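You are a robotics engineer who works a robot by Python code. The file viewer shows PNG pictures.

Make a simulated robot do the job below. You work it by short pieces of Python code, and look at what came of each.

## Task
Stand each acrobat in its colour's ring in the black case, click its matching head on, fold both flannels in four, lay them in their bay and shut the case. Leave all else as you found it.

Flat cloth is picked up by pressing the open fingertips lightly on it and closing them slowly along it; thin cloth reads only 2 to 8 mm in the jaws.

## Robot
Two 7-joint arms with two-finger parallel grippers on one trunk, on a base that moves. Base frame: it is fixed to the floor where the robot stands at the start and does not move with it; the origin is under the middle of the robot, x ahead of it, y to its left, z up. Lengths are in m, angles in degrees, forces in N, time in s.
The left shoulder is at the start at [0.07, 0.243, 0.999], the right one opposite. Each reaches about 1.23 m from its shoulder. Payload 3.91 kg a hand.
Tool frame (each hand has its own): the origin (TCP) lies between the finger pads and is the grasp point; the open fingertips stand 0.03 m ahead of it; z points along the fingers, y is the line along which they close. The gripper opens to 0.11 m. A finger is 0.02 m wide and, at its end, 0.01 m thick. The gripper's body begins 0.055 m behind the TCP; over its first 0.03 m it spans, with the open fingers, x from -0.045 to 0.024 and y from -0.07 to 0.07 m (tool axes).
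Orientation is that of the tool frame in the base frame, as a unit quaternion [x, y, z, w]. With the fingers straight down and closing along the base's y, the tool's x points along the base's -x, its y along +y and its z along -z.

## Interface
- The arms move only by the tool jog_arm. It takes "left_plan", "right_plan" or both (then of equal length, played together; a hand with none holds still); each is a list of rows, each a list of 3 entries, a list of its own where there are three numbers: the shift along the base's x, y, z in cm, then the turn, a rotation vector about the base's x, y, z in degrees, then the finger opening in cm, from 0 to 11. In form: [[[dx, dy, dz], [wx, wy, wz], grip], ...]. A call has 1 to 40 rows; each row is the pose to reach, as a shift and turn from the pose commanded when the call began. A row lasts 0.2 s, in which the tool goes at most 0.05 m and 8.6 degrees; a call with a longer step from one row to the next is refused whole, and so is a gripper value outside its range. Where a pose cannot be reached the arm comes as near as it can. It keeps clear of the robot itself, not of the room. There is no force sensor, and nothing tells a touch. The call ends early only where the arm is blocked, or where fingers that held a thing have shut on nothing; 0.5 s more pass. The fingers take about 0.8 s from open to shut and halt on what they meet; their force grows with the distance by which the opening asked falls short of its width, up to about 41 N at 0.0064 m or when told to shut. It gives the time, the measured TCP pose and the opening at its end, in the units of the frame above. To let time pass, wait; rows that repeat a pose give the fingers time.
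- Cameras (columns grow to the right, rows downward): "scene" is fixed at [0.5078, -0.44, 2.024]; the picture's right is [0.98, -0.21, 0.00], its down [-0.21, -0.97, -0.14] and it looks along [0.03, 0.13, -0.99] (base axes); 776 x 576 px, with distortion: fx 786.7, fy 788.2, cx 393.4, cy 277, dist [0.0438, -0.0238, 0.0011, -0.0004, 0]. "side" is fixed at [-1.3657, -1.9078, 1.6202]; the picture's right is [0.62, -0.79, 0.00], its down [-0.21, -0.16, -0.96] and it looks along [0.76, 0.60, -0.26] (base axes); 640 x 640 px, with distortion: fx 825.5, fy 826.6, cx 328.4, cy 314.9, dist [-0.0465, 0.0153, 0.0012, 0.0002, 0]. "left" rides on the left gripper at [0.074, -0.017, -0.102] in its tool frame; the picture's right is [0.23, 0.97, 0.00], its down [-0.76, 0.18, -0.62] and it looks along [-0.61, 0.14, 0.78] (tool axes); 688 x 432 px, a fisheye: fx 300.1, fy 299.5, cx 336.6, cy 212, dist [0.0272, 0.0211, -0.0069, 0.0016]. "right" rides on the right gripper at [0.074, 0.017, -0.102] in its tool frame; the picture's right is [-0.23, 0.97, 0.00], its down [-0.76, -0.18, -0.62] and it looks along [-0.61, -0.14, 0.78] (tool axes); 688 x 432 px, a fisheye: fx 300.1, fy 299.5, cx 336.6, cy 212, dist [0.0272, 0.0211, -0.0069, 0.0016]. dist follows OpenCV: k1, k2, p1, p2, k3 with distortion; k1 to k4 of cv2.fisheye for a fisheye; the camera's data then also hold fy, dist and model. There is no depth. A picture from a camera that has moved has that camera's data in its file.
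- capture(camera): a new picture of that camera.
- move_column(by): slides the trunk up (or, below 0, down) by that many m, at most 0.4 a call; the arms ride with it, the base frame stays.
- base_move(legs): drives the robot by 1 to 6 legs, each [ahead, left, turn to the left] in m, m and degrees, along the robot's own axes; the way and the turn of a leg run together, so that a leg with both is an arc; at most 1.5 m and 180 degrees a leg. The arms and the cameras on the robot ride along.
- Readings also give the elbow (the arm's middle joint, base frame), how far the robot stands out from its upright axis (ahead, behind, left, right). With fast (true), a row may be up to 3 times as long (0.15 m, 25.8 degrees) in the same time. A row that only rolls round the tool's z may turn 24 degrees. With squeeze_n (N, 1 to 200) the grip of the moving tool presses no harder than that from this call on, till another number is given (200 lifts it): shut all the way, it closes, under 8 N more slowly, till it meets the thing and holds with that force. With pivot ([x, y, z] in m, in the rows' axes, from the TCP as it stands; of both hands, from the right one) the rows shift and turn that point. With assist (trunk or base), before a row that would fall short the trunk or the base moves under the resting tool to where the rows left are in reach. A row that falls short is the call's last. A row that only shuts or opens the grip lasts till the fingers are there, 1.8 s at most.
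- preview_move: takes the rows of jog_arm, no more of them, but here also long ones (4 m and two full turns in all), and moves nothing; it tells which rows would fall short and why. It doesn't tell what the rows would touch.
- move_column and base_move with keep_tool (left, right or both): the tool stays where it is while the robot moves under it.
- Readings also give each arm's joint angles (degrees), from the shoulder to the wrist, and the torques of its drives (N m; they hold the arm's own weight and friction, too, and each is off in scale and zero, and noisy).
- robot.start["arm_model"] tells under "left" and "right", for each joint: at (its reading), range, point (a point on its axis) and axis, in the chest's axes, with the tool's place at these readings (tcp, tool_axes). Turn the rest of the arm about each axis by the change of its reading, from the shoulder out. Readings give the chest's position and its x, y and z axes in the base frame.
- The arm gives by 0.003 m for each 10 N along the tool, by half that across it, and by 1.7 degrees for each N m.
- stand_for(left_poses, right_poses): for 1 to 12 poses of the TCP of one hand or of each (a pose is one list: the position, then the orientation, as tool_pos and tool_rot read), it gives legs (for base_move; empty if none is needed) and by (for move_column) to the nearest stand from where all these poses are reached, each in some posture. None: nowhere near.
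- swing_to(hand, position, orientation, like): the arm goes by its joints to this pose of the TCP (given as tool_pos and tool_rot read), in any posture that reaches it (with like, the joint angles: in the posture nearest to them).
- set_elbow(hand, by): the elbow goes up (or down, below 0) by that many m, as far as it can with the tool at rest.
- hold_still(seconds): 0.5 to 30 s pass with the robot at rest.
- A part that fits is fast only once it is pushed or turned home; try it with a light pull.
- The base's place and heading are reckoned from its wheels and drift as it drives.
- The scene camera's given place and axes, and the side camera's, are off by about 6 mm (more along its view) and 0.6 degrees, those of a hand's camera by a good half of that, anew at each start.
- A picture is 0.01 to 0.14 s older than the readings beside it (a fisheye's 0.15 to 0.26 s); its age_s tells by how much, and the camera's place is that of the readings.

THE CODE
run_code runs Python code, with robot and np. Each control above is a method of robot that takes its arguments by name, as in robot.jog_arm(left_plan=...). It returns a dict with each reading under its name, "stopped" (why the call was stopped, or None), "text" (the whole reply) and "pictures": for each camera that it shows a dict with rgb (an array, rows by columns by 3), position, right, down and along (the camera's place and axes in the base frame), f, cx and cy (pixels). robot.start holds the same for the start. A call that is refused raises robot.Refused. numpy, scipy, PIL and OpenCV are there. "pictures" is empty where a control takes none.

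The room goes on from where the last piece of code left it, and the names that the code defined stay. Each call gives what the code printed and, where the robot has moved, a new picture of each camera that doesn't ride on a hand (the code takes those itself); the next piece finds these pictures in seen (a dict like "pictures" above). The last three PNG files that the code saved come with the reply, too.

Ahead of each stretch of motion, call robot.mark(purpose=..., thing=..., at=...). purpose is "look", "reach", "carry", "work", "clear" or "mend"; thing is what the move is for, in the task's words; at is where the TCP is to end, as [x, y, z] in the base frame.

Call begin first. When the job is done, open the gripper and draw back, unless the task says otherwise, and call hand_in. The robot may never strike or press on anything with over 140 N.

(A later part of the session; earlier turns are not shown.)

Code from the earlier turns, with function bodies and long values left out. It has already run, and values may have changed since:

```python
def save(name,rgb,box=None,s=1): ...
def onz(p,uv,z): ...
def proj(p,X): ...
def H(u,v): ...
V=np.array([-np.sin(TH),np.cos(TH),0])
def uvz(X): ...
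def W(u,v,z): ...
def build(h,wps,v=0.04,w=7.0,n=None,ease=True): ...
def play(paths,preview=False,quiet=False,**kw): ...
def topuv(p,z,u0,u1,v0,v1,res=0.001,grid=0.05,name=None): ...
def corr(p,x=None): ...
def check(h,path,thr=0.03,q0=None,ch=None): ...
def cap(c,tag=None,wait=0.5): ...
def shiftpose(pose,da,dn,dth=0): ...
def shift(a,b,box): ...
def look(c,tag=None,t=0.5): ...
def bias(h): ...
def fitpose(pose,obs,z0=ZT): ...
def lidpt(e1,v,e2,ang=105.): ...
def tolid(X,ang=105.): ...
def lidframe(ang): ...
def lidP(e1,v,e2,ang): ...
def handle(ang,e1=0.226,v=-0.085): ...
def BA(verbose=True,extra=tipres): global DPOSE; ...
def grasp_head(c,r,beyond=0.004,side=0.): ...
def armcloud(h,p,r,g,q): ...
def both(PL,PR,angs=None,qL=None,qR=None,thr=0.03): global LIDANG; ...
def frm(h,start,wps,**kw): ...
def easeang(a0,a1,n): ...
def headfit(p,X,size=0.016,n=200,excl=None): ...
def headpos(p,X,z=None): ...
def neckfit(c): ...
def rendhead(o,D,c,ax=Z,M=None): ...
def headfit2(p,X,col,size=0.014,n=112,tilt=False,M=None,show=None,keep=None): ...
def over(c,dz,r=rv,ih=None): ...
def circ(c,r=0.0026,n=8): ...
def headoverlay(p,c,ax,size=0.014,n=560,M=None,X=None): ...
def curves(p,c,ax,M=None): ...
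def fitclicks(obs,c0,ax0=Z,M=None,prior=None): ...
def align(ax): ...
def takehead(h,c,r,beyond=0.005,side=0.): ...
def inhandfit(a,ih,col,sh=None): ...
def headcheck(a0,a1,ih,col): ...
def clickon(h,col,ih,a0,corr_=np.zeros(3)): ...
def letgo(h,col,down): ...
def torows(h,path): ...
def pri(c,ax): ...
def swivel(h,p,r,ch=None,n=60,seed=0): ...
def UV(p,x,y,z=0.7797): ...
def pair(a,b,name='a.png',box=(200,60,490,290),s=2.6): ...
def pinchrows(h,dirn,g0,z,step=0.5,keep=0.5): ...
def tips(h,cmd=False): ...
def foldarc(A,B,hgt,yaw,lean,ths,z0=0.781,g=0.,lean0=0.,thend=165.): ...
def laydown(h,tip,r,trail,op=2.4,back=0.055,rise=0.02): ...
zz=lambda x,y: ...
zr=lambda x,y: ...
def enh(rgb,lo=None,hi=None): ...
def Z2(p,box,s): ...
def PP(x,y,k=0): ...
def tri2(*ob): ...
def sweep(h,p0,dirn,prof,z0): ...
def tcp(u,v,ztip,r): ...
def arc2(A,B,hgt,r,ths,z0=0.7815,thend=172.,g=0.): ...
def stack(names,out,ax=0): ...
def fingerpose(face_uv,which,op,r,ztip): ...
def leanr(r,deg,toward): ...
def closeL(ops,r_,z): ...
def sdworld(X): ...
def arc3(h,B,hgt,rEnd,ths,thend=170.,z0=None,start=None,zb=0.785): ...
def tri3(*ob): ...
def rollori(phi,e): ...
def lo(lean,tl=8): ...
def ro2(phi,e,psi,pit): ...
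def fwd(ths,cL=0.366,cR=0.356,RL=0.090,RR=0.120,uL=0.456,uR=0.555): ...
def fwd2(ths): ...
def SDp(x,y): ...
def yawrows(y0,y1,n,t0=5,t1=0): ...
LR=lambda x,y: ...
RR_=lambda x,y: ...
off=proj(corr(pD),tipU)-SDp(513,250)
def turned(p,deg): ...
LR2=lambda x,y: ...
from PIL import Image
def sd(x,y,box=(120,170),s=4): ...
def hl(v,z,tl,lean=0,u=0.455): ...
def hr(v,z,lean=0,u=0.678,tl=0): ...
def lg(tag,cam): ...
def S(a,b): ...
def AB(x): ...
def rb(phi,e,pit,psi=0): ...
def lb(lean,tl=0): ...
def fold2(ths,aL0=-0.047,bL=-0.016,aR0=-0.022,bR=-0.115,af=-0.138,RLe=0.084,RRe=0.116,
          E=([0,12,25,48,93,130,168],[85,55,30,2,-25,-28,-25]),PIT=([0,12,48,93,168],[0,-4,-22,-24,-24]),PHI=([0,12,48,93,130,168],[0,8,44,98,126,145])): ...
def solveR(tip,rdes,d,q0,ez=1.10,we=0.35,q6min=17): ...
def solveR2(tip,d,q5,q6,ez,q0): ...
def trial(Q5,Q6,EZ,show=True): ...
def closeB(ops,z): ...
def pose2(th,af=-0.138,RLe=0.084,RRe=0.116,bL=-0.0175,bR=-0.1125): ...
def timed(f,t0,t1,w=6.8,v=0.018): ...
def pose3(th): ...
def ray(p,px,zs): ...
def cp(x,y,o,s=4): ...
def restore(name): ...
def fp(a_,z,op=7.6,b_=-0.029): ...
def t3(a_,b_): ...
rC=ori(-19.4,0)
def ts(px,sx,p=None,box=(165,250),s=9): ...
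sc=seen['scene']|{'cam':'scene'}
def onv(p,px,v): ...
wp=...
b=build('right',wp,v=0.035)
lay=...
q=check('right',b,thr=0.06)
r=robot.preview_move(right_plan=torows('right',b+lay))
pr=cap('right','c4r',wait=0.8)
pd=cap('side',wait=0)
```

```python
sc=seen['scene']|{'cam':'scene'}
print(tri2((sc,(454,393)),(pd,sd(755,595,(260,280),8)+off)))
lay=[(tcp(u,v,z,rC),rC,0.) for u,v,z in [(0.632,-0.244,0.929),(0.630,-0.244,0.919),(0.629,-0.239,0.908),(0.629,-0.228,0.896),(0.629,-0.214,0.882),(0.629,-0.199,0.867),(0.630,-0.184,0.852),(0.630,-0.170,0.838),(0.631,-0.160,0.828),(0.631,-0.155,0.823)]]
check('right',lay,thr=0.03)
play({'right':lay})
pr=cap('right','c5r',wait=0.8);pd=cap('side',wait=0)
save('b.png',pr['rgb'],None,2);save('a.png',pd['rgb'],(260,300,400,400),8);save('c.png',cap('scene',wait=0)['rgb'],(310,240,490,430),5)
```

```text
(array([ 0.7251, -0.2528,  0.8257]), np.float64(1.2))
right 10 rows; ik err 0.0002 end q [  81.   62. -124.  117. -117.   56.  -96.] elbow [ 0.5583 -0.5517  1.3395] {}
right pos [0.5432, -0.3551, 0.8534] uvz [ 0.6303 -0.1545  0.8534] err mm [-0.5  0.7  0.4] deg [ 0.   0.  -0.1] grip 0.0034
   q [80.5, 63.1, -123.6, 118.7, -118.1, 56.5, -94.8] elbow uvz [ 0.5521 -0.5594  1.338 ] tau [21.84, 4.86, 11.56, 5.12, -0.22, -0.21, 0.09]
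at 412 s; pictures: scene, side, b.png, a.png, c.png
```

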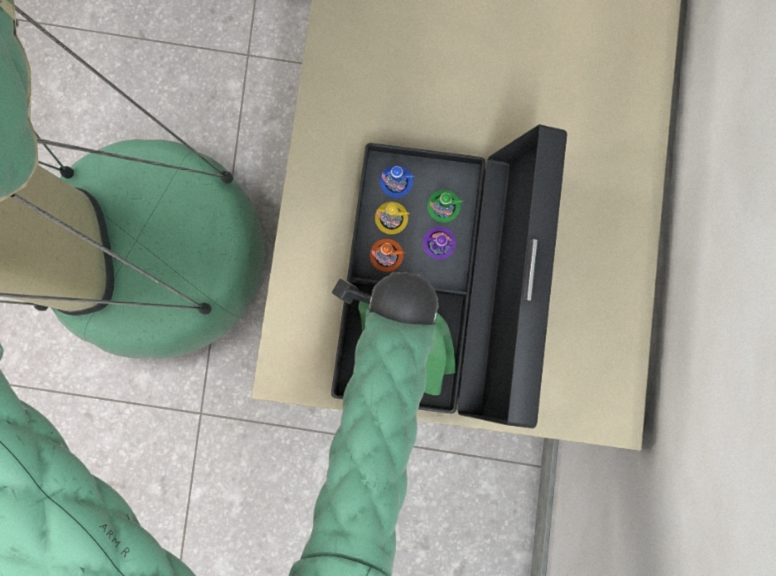

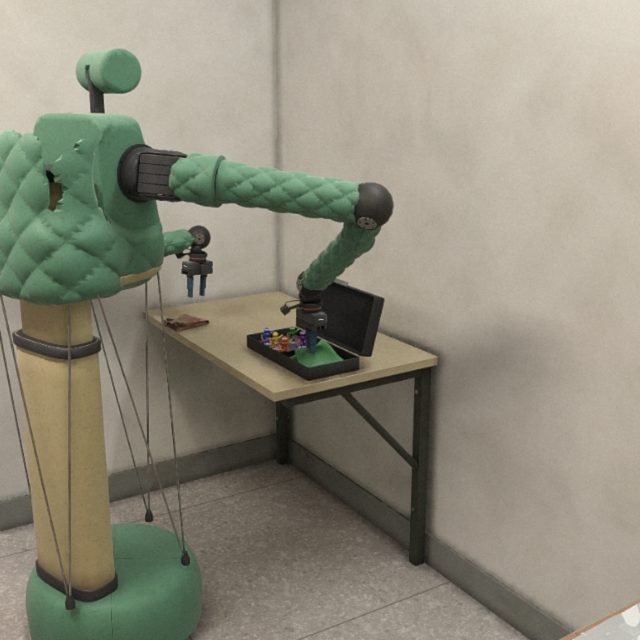

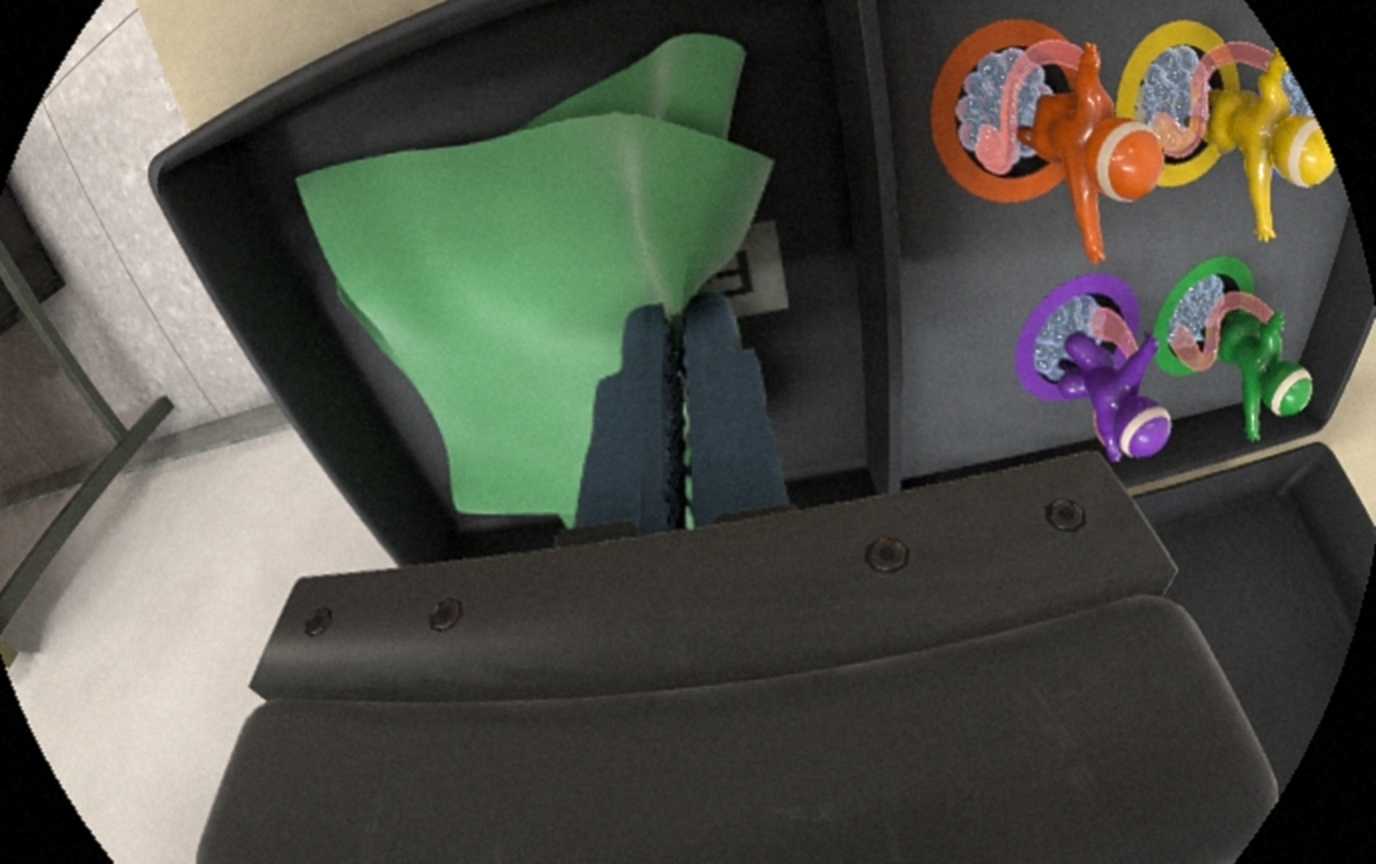

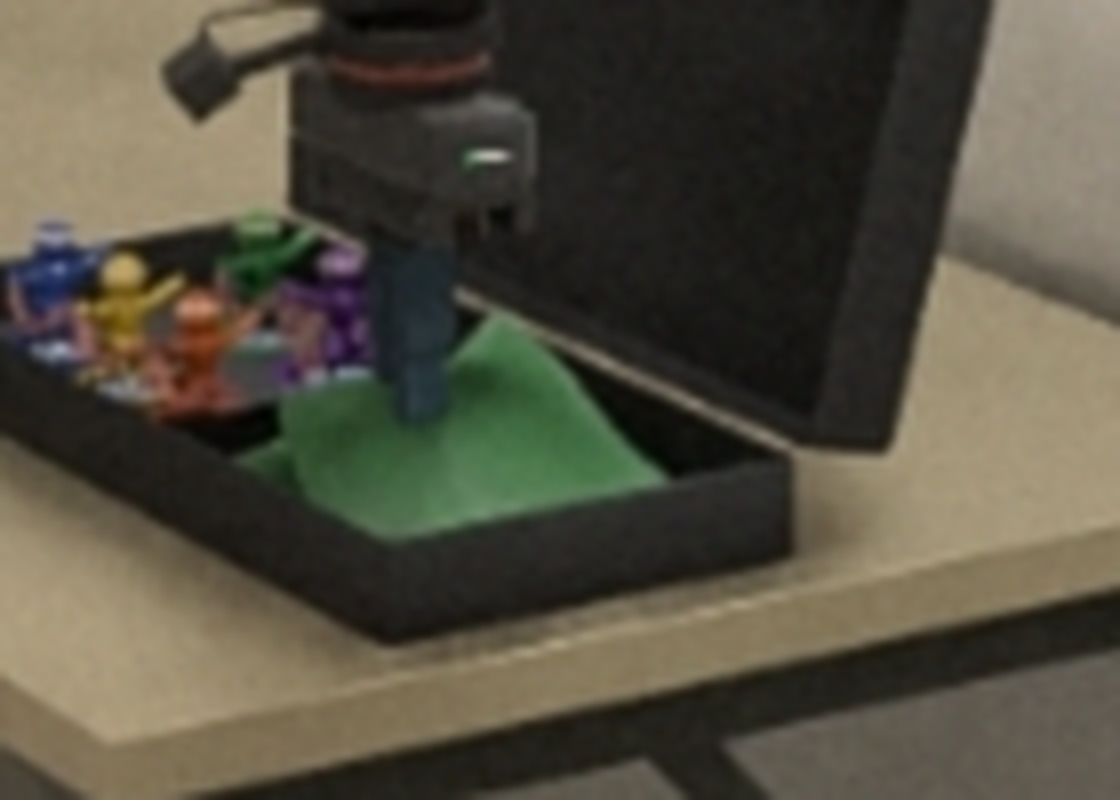

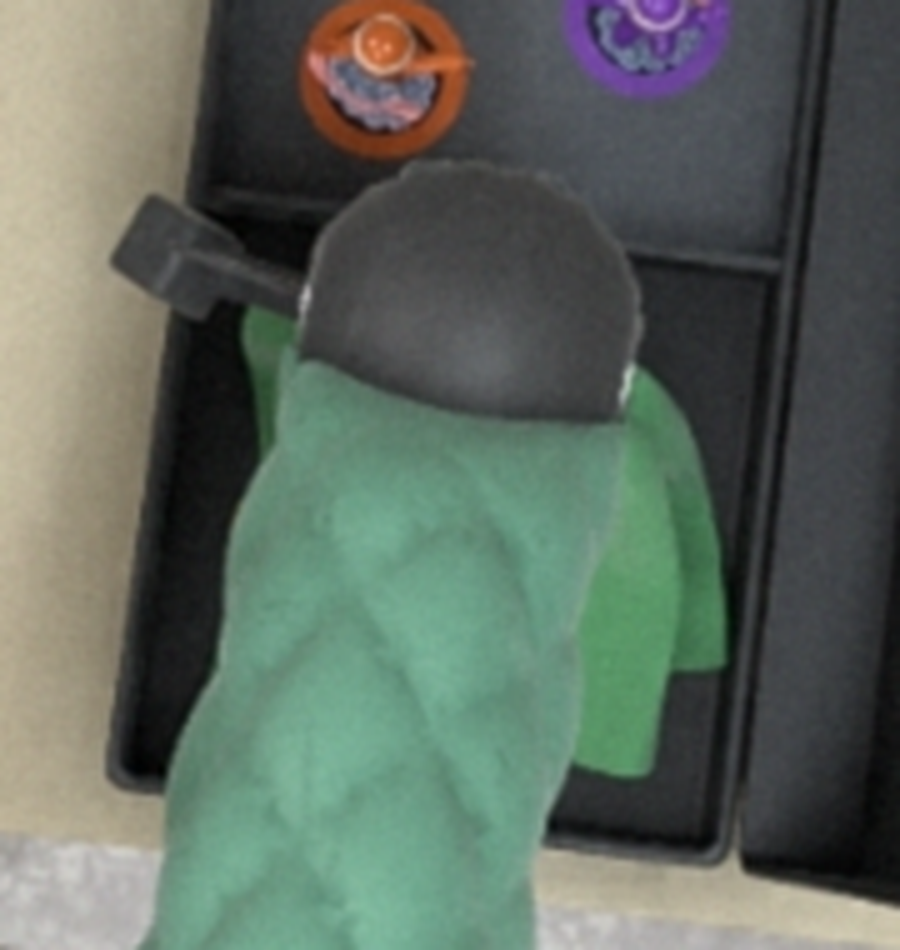

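```python
sc=cap('scene',wait=0)
def scp(x,y,o=(310,240),s=5): return cp(x,y,o,s)
print('top crease corner',tri2((pr,H(455,512)),(sc,scp(650,775))),UV(pr,455,512,0.797))
print('bottom crease corner',np.round(uvz(onz(corr(sc),scp(724,665),0.792)),4))
print('inner spine near',tri2((pr,H(742,45)),(sc,scp(247,310))))
print('top near corner',UV(pr,297,180,0.795),UV(pr,297,180,0.80),'2nd',UV(pr,338,292,0.793))
print('lower near edge',UV(pr,525,128,0.793),UV(pr,600,85,0.795))
print('outer spine near',tri2((pr,H(773,160)),(pd,sd(280,402,(260,300),8)+off)))
print('outer spine far',np.round(onv(pd,sd(495,313,(260,300),8)+off,-0.155),3))
print('bay corners',UV(pr,160,178,0.823),UV(pr,890,490,0.823),UV(pr,862,0,0.823),np.round(uvz(onz(corr(sc),scp(715,845),0.823)),4))
topuv(corr(pr),0.795,0.52,0.75,-0.30,-0.08,res=0.0003,grid=0.02,name='c.png');topuv(corr(sc),0.795,0.52,0.75,-0.30,-0.08,res=0.0003,grid=0.02,name='d.png');stack(['c.png','d.png'],'e.png',1)
```

```text
top crease corner (array([ 0.7014, -0.2591,  0.8014]), np.float64(3.6)) [ 0.7033 -0.2647  0.797 ]
bottom crease corner [ 0.7228 -0.2207  0.792 ]
inner spine near (array([ 0.5644, -0.1321,  0.8424]), np.float64(8.6))
top near corner [ 0.5652 -0.2556  0.795 ] [ 0.565 -0.252  0.8  ] 2nd [ 0.6039 -0.2623  0.793 ]
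lower near edge [ 0.5753 -0.1843  0.793 ] [ 0.5697 -0.1615  0.795 ]
outer spine near (array([ 0.5903, -0.1257,  0.8281]), np.float64(0.9))
outer spine far [ 0.671 -0.155  0.859]
bay corners [ 0.5455 -0.2775  0.823 ] [ 0.7027 -0.1015  0.823 ] [ 0.5602 -0.1006  0.823 ] [ 0.7239 -0.2747  0.823 ]
at 412 s; pictures: e.png
```

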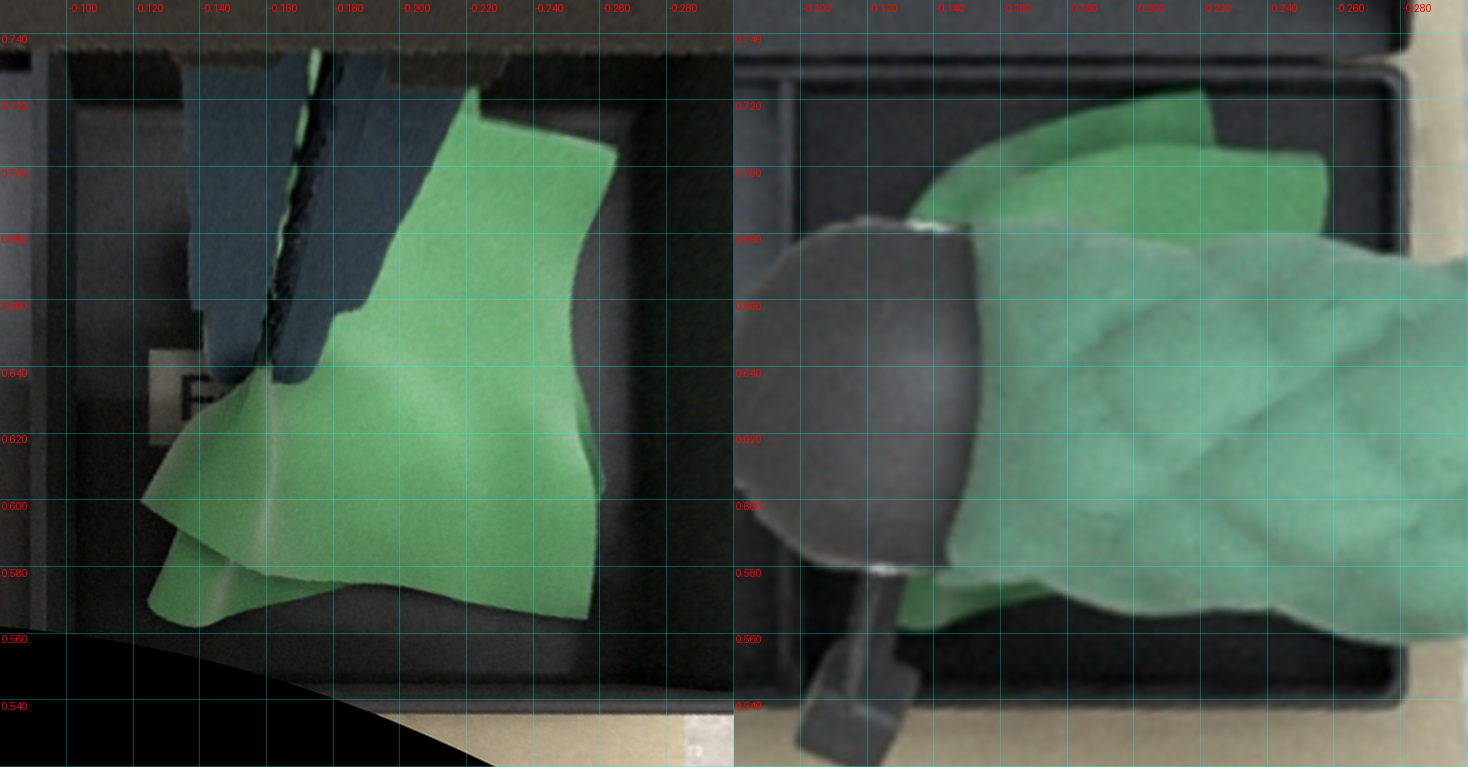

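```python
dn=[(tcp(0.632,v,z,rC),rC,g) for v,z,g in [(-0.150,0.818,0),(-0.144,0.810,0),(-0.141,0.804,0),(-0.140,0.802,0),(-0.141,0.802,0.9),(-0.142,0.802,1.7),(-0.142,0.803,2.3),(-0.142,0.809,2.3),(-0.143,0.821,2.3),(-0.146,0.840,2.3),(-0.153,0.865,2.6),(-0.162,0.888,3.0),(-0.168,0.90,3.0)]]
check('right',dn,thr=0.03)
play({'right':dn})
pr=cap('right','c6r',wait=0.8);pd=cap('side',wait=0);sc=cap('scene',wait=0)
save('b.png',pr['rgb'],None,2);save('a.png',pd['rgb'],(260,300,400,400),8)
topuv(corr(pr),0.797,0.52,0.75,-0.30,-0.08,res=0.0003,grid=0.02,name='c.png');topuv(corr(sc),0.797,0.52,0.75,-0.30,-0.08,res=0.0003,grid=0.02,name='d.png');stack(['c.png','d.png'],'e.png',1)
```

```text
right 13 rows; ik err 0.0002 end q [  86.   68. -122.  123. -113.   61.  -99.] elbow [ 0.5279 -0.5884  1.371 ] {'fing/case': (0.015, 3), 'fing/table': (0.024, 3), 'fing/figs': (0.013, 6)}
right pos [0.5395, -0.3682, 0.9313] uvz [ 0.6312 -0.1681  0.9313] err mm [-0.8  0.2  1.3] deg [-0.2 -0.1 -0.1] grip 0.0298
   q [87.2, 68.3, -122.9, 124.3, -113.5, 62.1, -98.1] elbow uvz [ 0.5249 -0.5933  1.373 ] tau [20.09, -0.57, 12.23, 4.83, -0.05, -0.04, 0.11]
at 415 s; pictures: scene, side, b.png, a.png, e.png
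```

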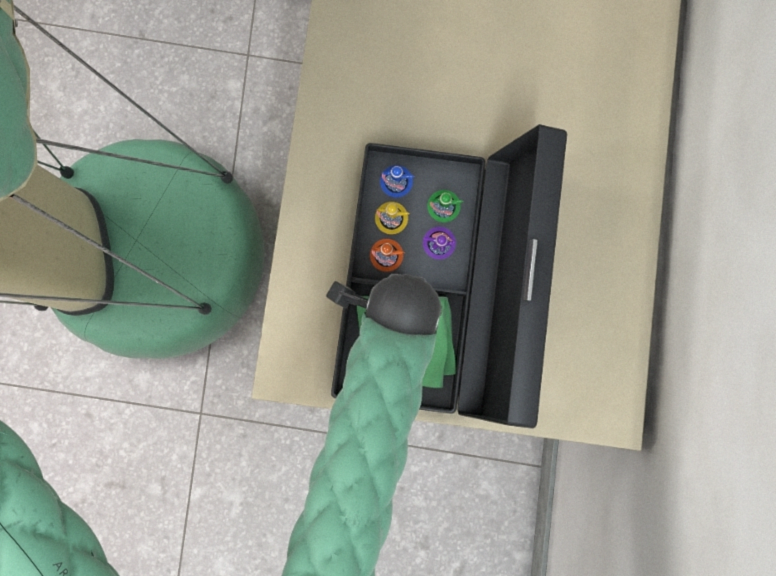

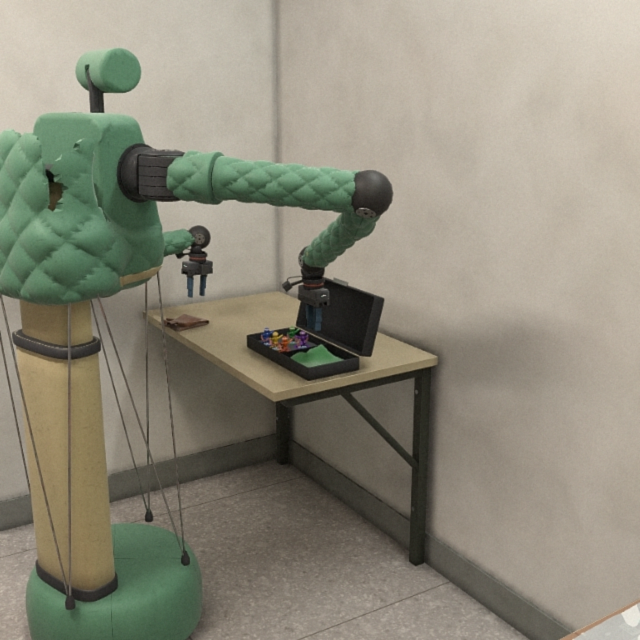

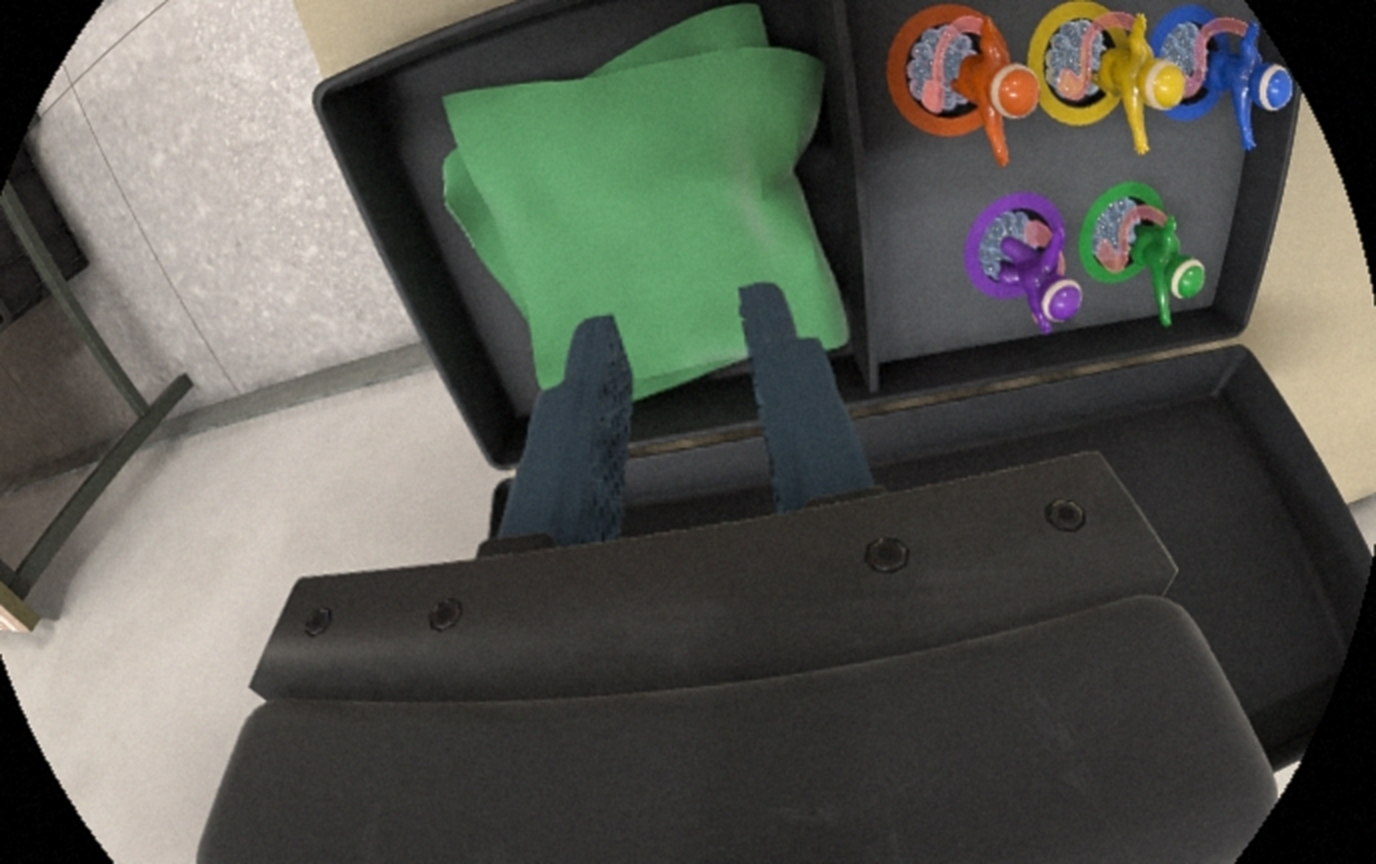

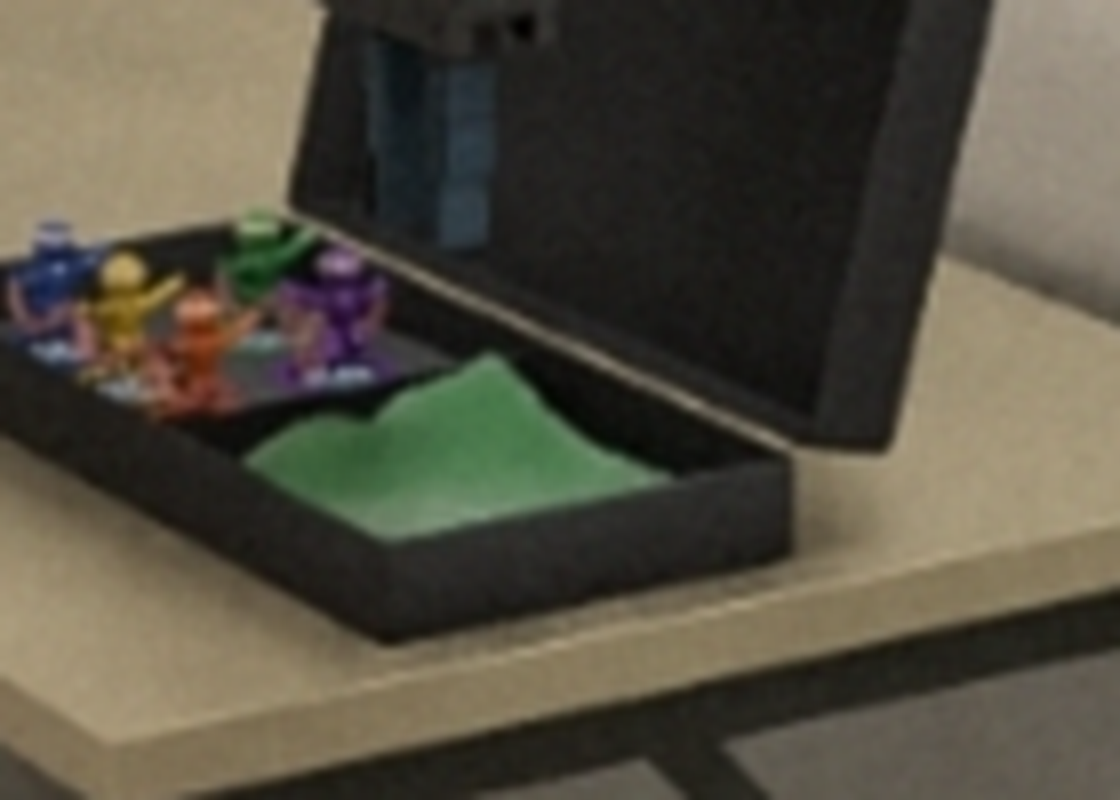

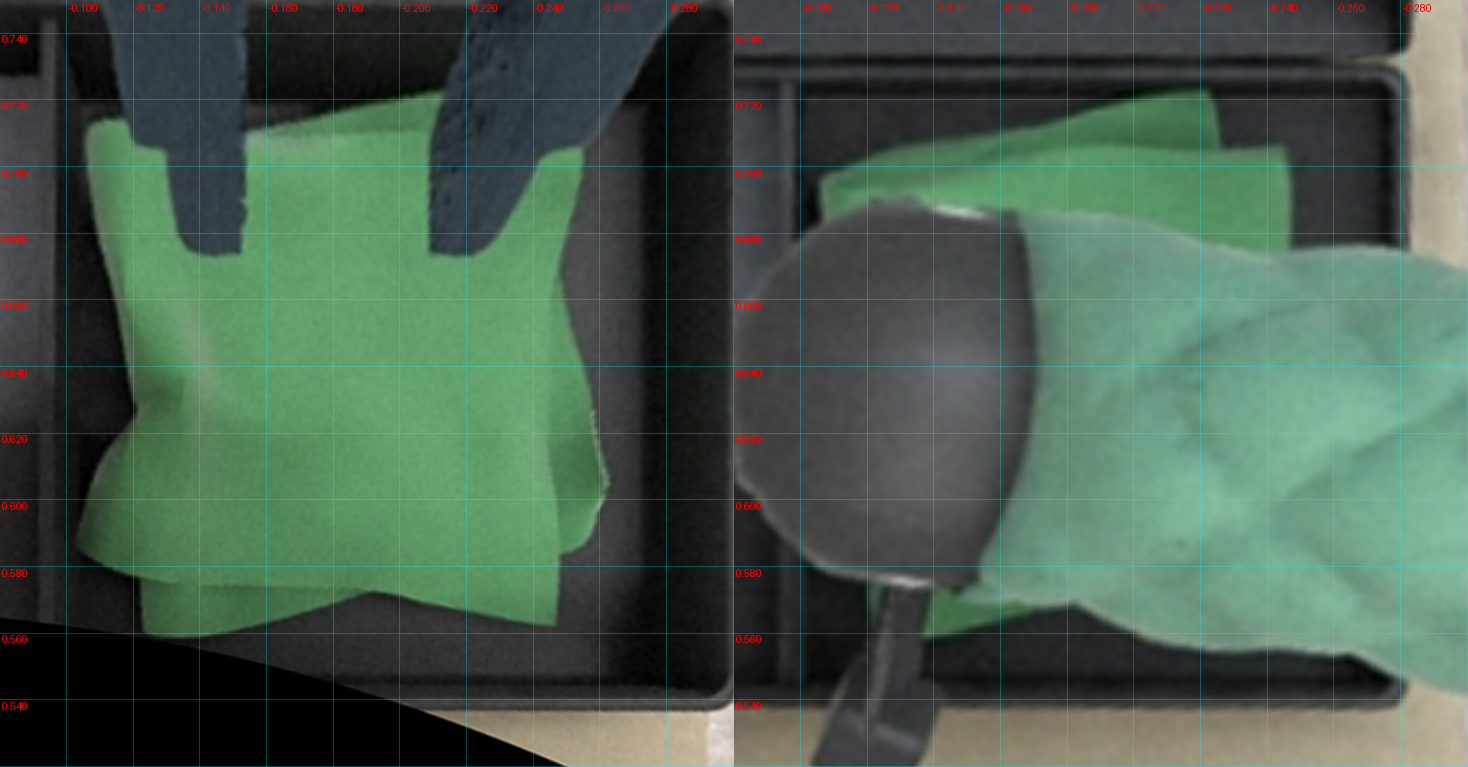

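```python
def S8(x,y): return sd(x,y,(260,300),8)+off
print('spine far',tri2((pr,H(846,338)),(pd,S8(490,354))))
print('spine dent',tri2((pr,H(795,172)),(pd,S8(370,420))))
print('spine near',tri2((pr,H(823,68)),(pd,S8(315,417))),tri2((pr,H(823,68)),(pd,S8(290,430))))
for n_,X in dict(wallcorner=W(0.539,-0.281,0.823),wc2=W(0.729,-0.281,0.823),div=W(0.724,-0.10,0.815)).items(): print(n_,(np.ravel(proj(corr(pd),X))-off-[260,300]+0.5)*8)
Image.fromarray(Z2(pr,(200,0,460,220),5)).save('a.png');save('b.png',pd['rgb'],(280,330,365,385),14)
```

```text
spine far (array([ 0.6932, -0.1129,  0.8261]), np.float64(2.2))
spine dent (array([ 0.6269, -0.1243,  0.8129]), np.float64(5.4))
spine near (array([ 0.597 , -0.1142,  0.8173]), np.float64(17.3)) (array([ 0.5935, -0.1104,  0.8116]), np.float64(10.6))
wallcorner [375.7999 547.5891]
wc2 [799.3821 460.2383]
div [533.8944 362.4224]
at 415 s; pictures: a.png, b.png
```

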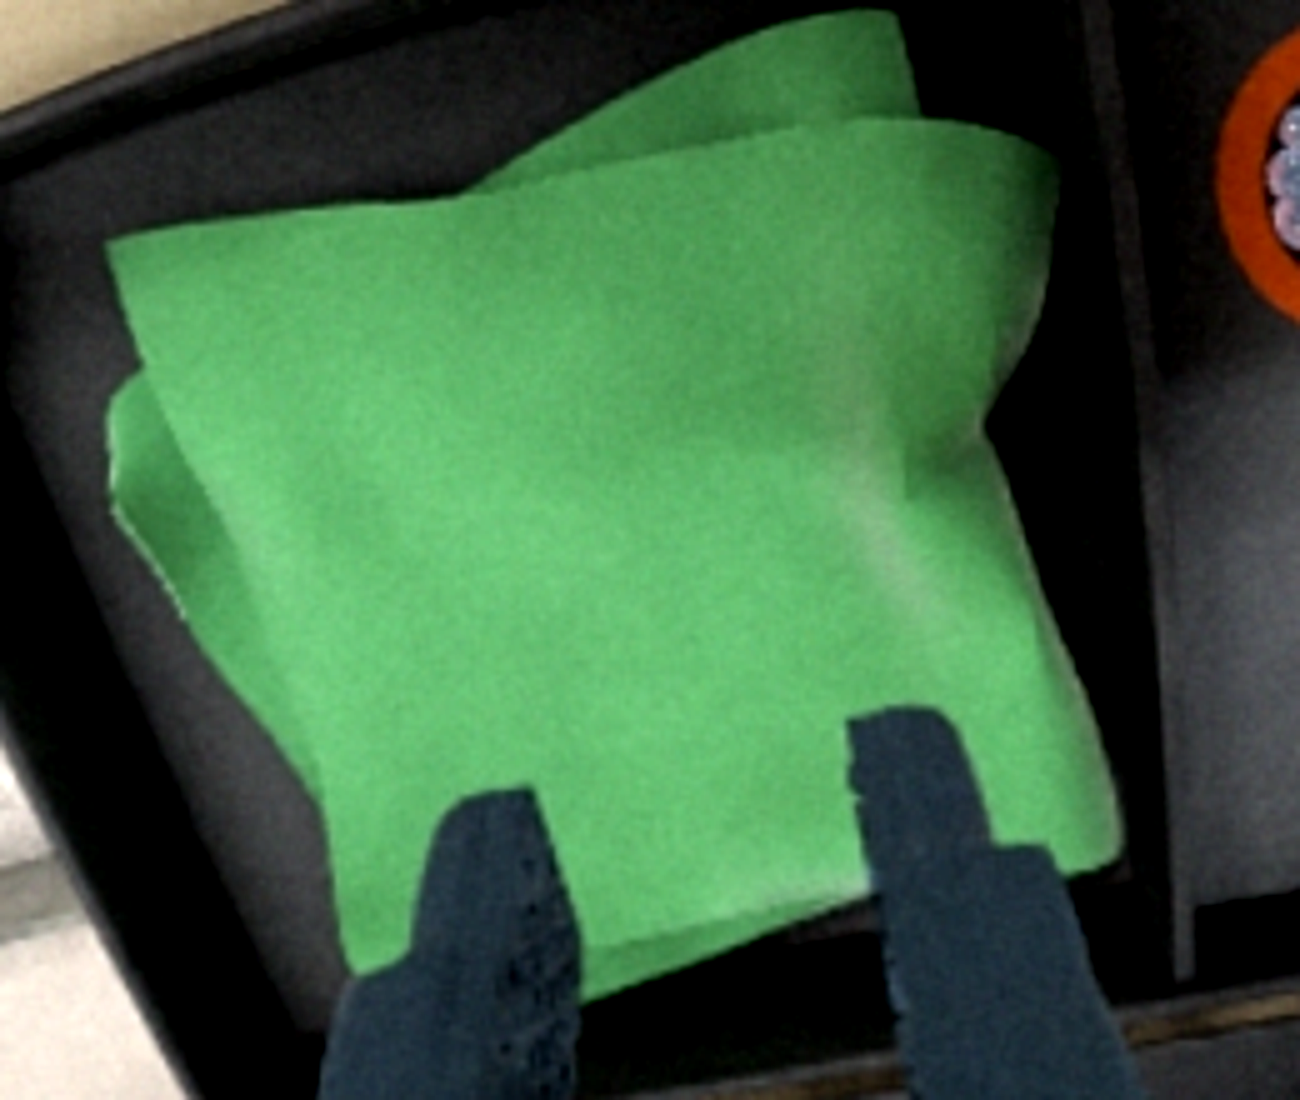

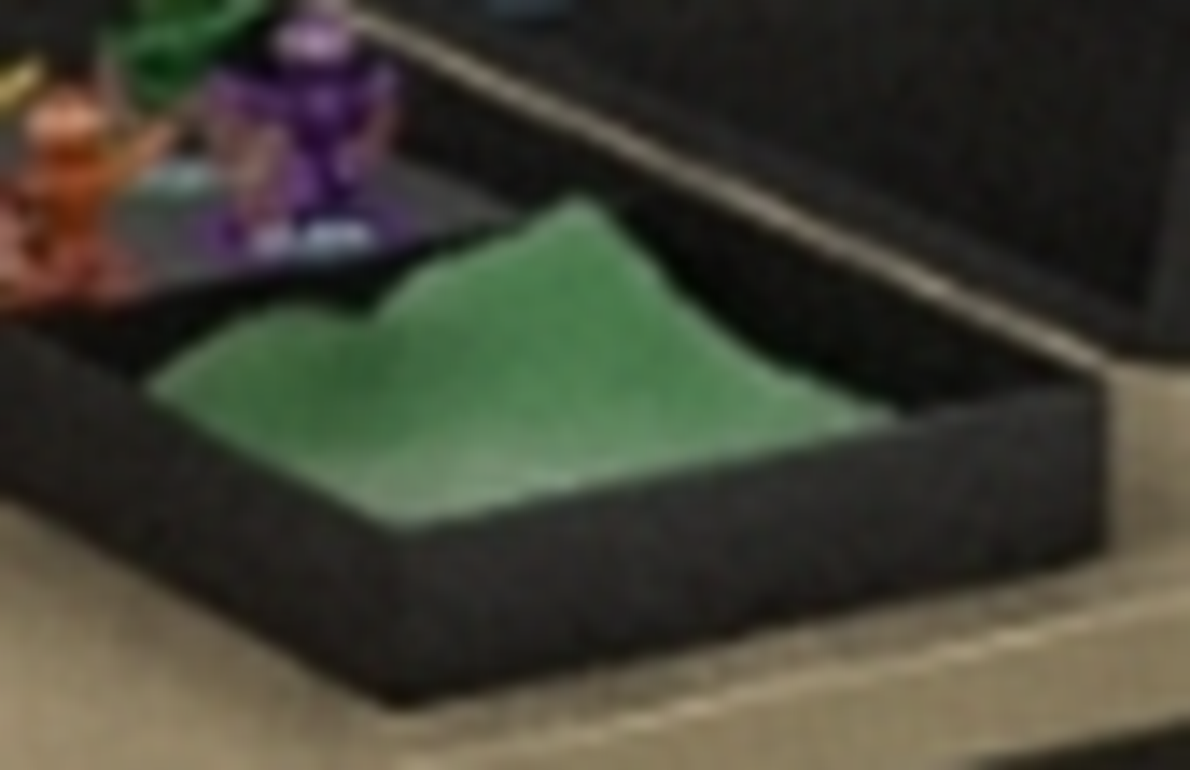

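```python
pat=[(tcp(u,v,z,rC),rC,g) for u,v,z,g in [(0.637,-0.164,0.893,2.2),(0.652,-0.152,0.873,1.2),(0.666,-0.139,0.850,0.5),(0.673,-0.132,0.832,0.5),(0.675,-0.131,0.819,0.5),(0.675,-0.133,0.809,0.5),(0.675,-0.136,0.801,0.5),(0.675,-0.138,0.7965,0.5),(0.675,-0.139,0.7955,0.5),(0.675,-0.139,0.803,0.5),(0.673,-0.141,0.825,0.5),(0.664,-0.152,0.858,1.2),(0.648,-0.170,0.893,2.4),(0.636,-0.185,0.915,3.4),(0.632,-0.19,0.922,4.0)]]
check('right',pat,thr=0.03)
robot.mark(purpose='work',thing='green flannel',at=[float(x) for x in pat[8][0]])
play({'right':pat})
pr=cap('right','c7r',wait=0.8);pd=cap('side',wait=0);sc=cap('scene',wait=0)
Image.fromarray(Z2(pr,(220,0,480,220),5)).save('a.png');save('b.png',pd['rgb'],(280,330,365,385),14)
topuv(corr(pr),0.797,0.52,0.75,-0.30,-0.08,res=0.0003,grid=0.02,name='c.png');topuv(corr(sc),0.797,0.52,0.75,-0.30,-0.08,res=0.0003,grid=0.02,name='d.png');stack(['c.png','d.png'],'e.png',1)
```

```text
right 15 rows; ik err 0.0002 end q [  89.   71. -123.  125. -111.   63. -102.] elbow [ 0.5051 -0.6102  1.3827] {'fing/case': (0.008, 8), 'fing/table': (0.017, 8), 'fing/figs': (0.011, 4), 'body/figs': (0.025, 8)}
right pos [0.5328, -0.3887, 0.9528] uvz [ 0.6317 -0.1897  0.9528] err mm [-0.2  0.4  0.8] deg [ 0.1 -0.1 -0.1] grip 0.0403
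   q [89.3, 72.1, -122.7, 125.8, -111.9, 63.4, -101.4] elbow uvz [ 0.499  -0.6162  1.381 ] tau [18.8, -0.93, 12.18, 3.72, -0.1, -0.05, 0.07]
at 418 s; pictures: scene, side, a.png, b.png, e.png
```

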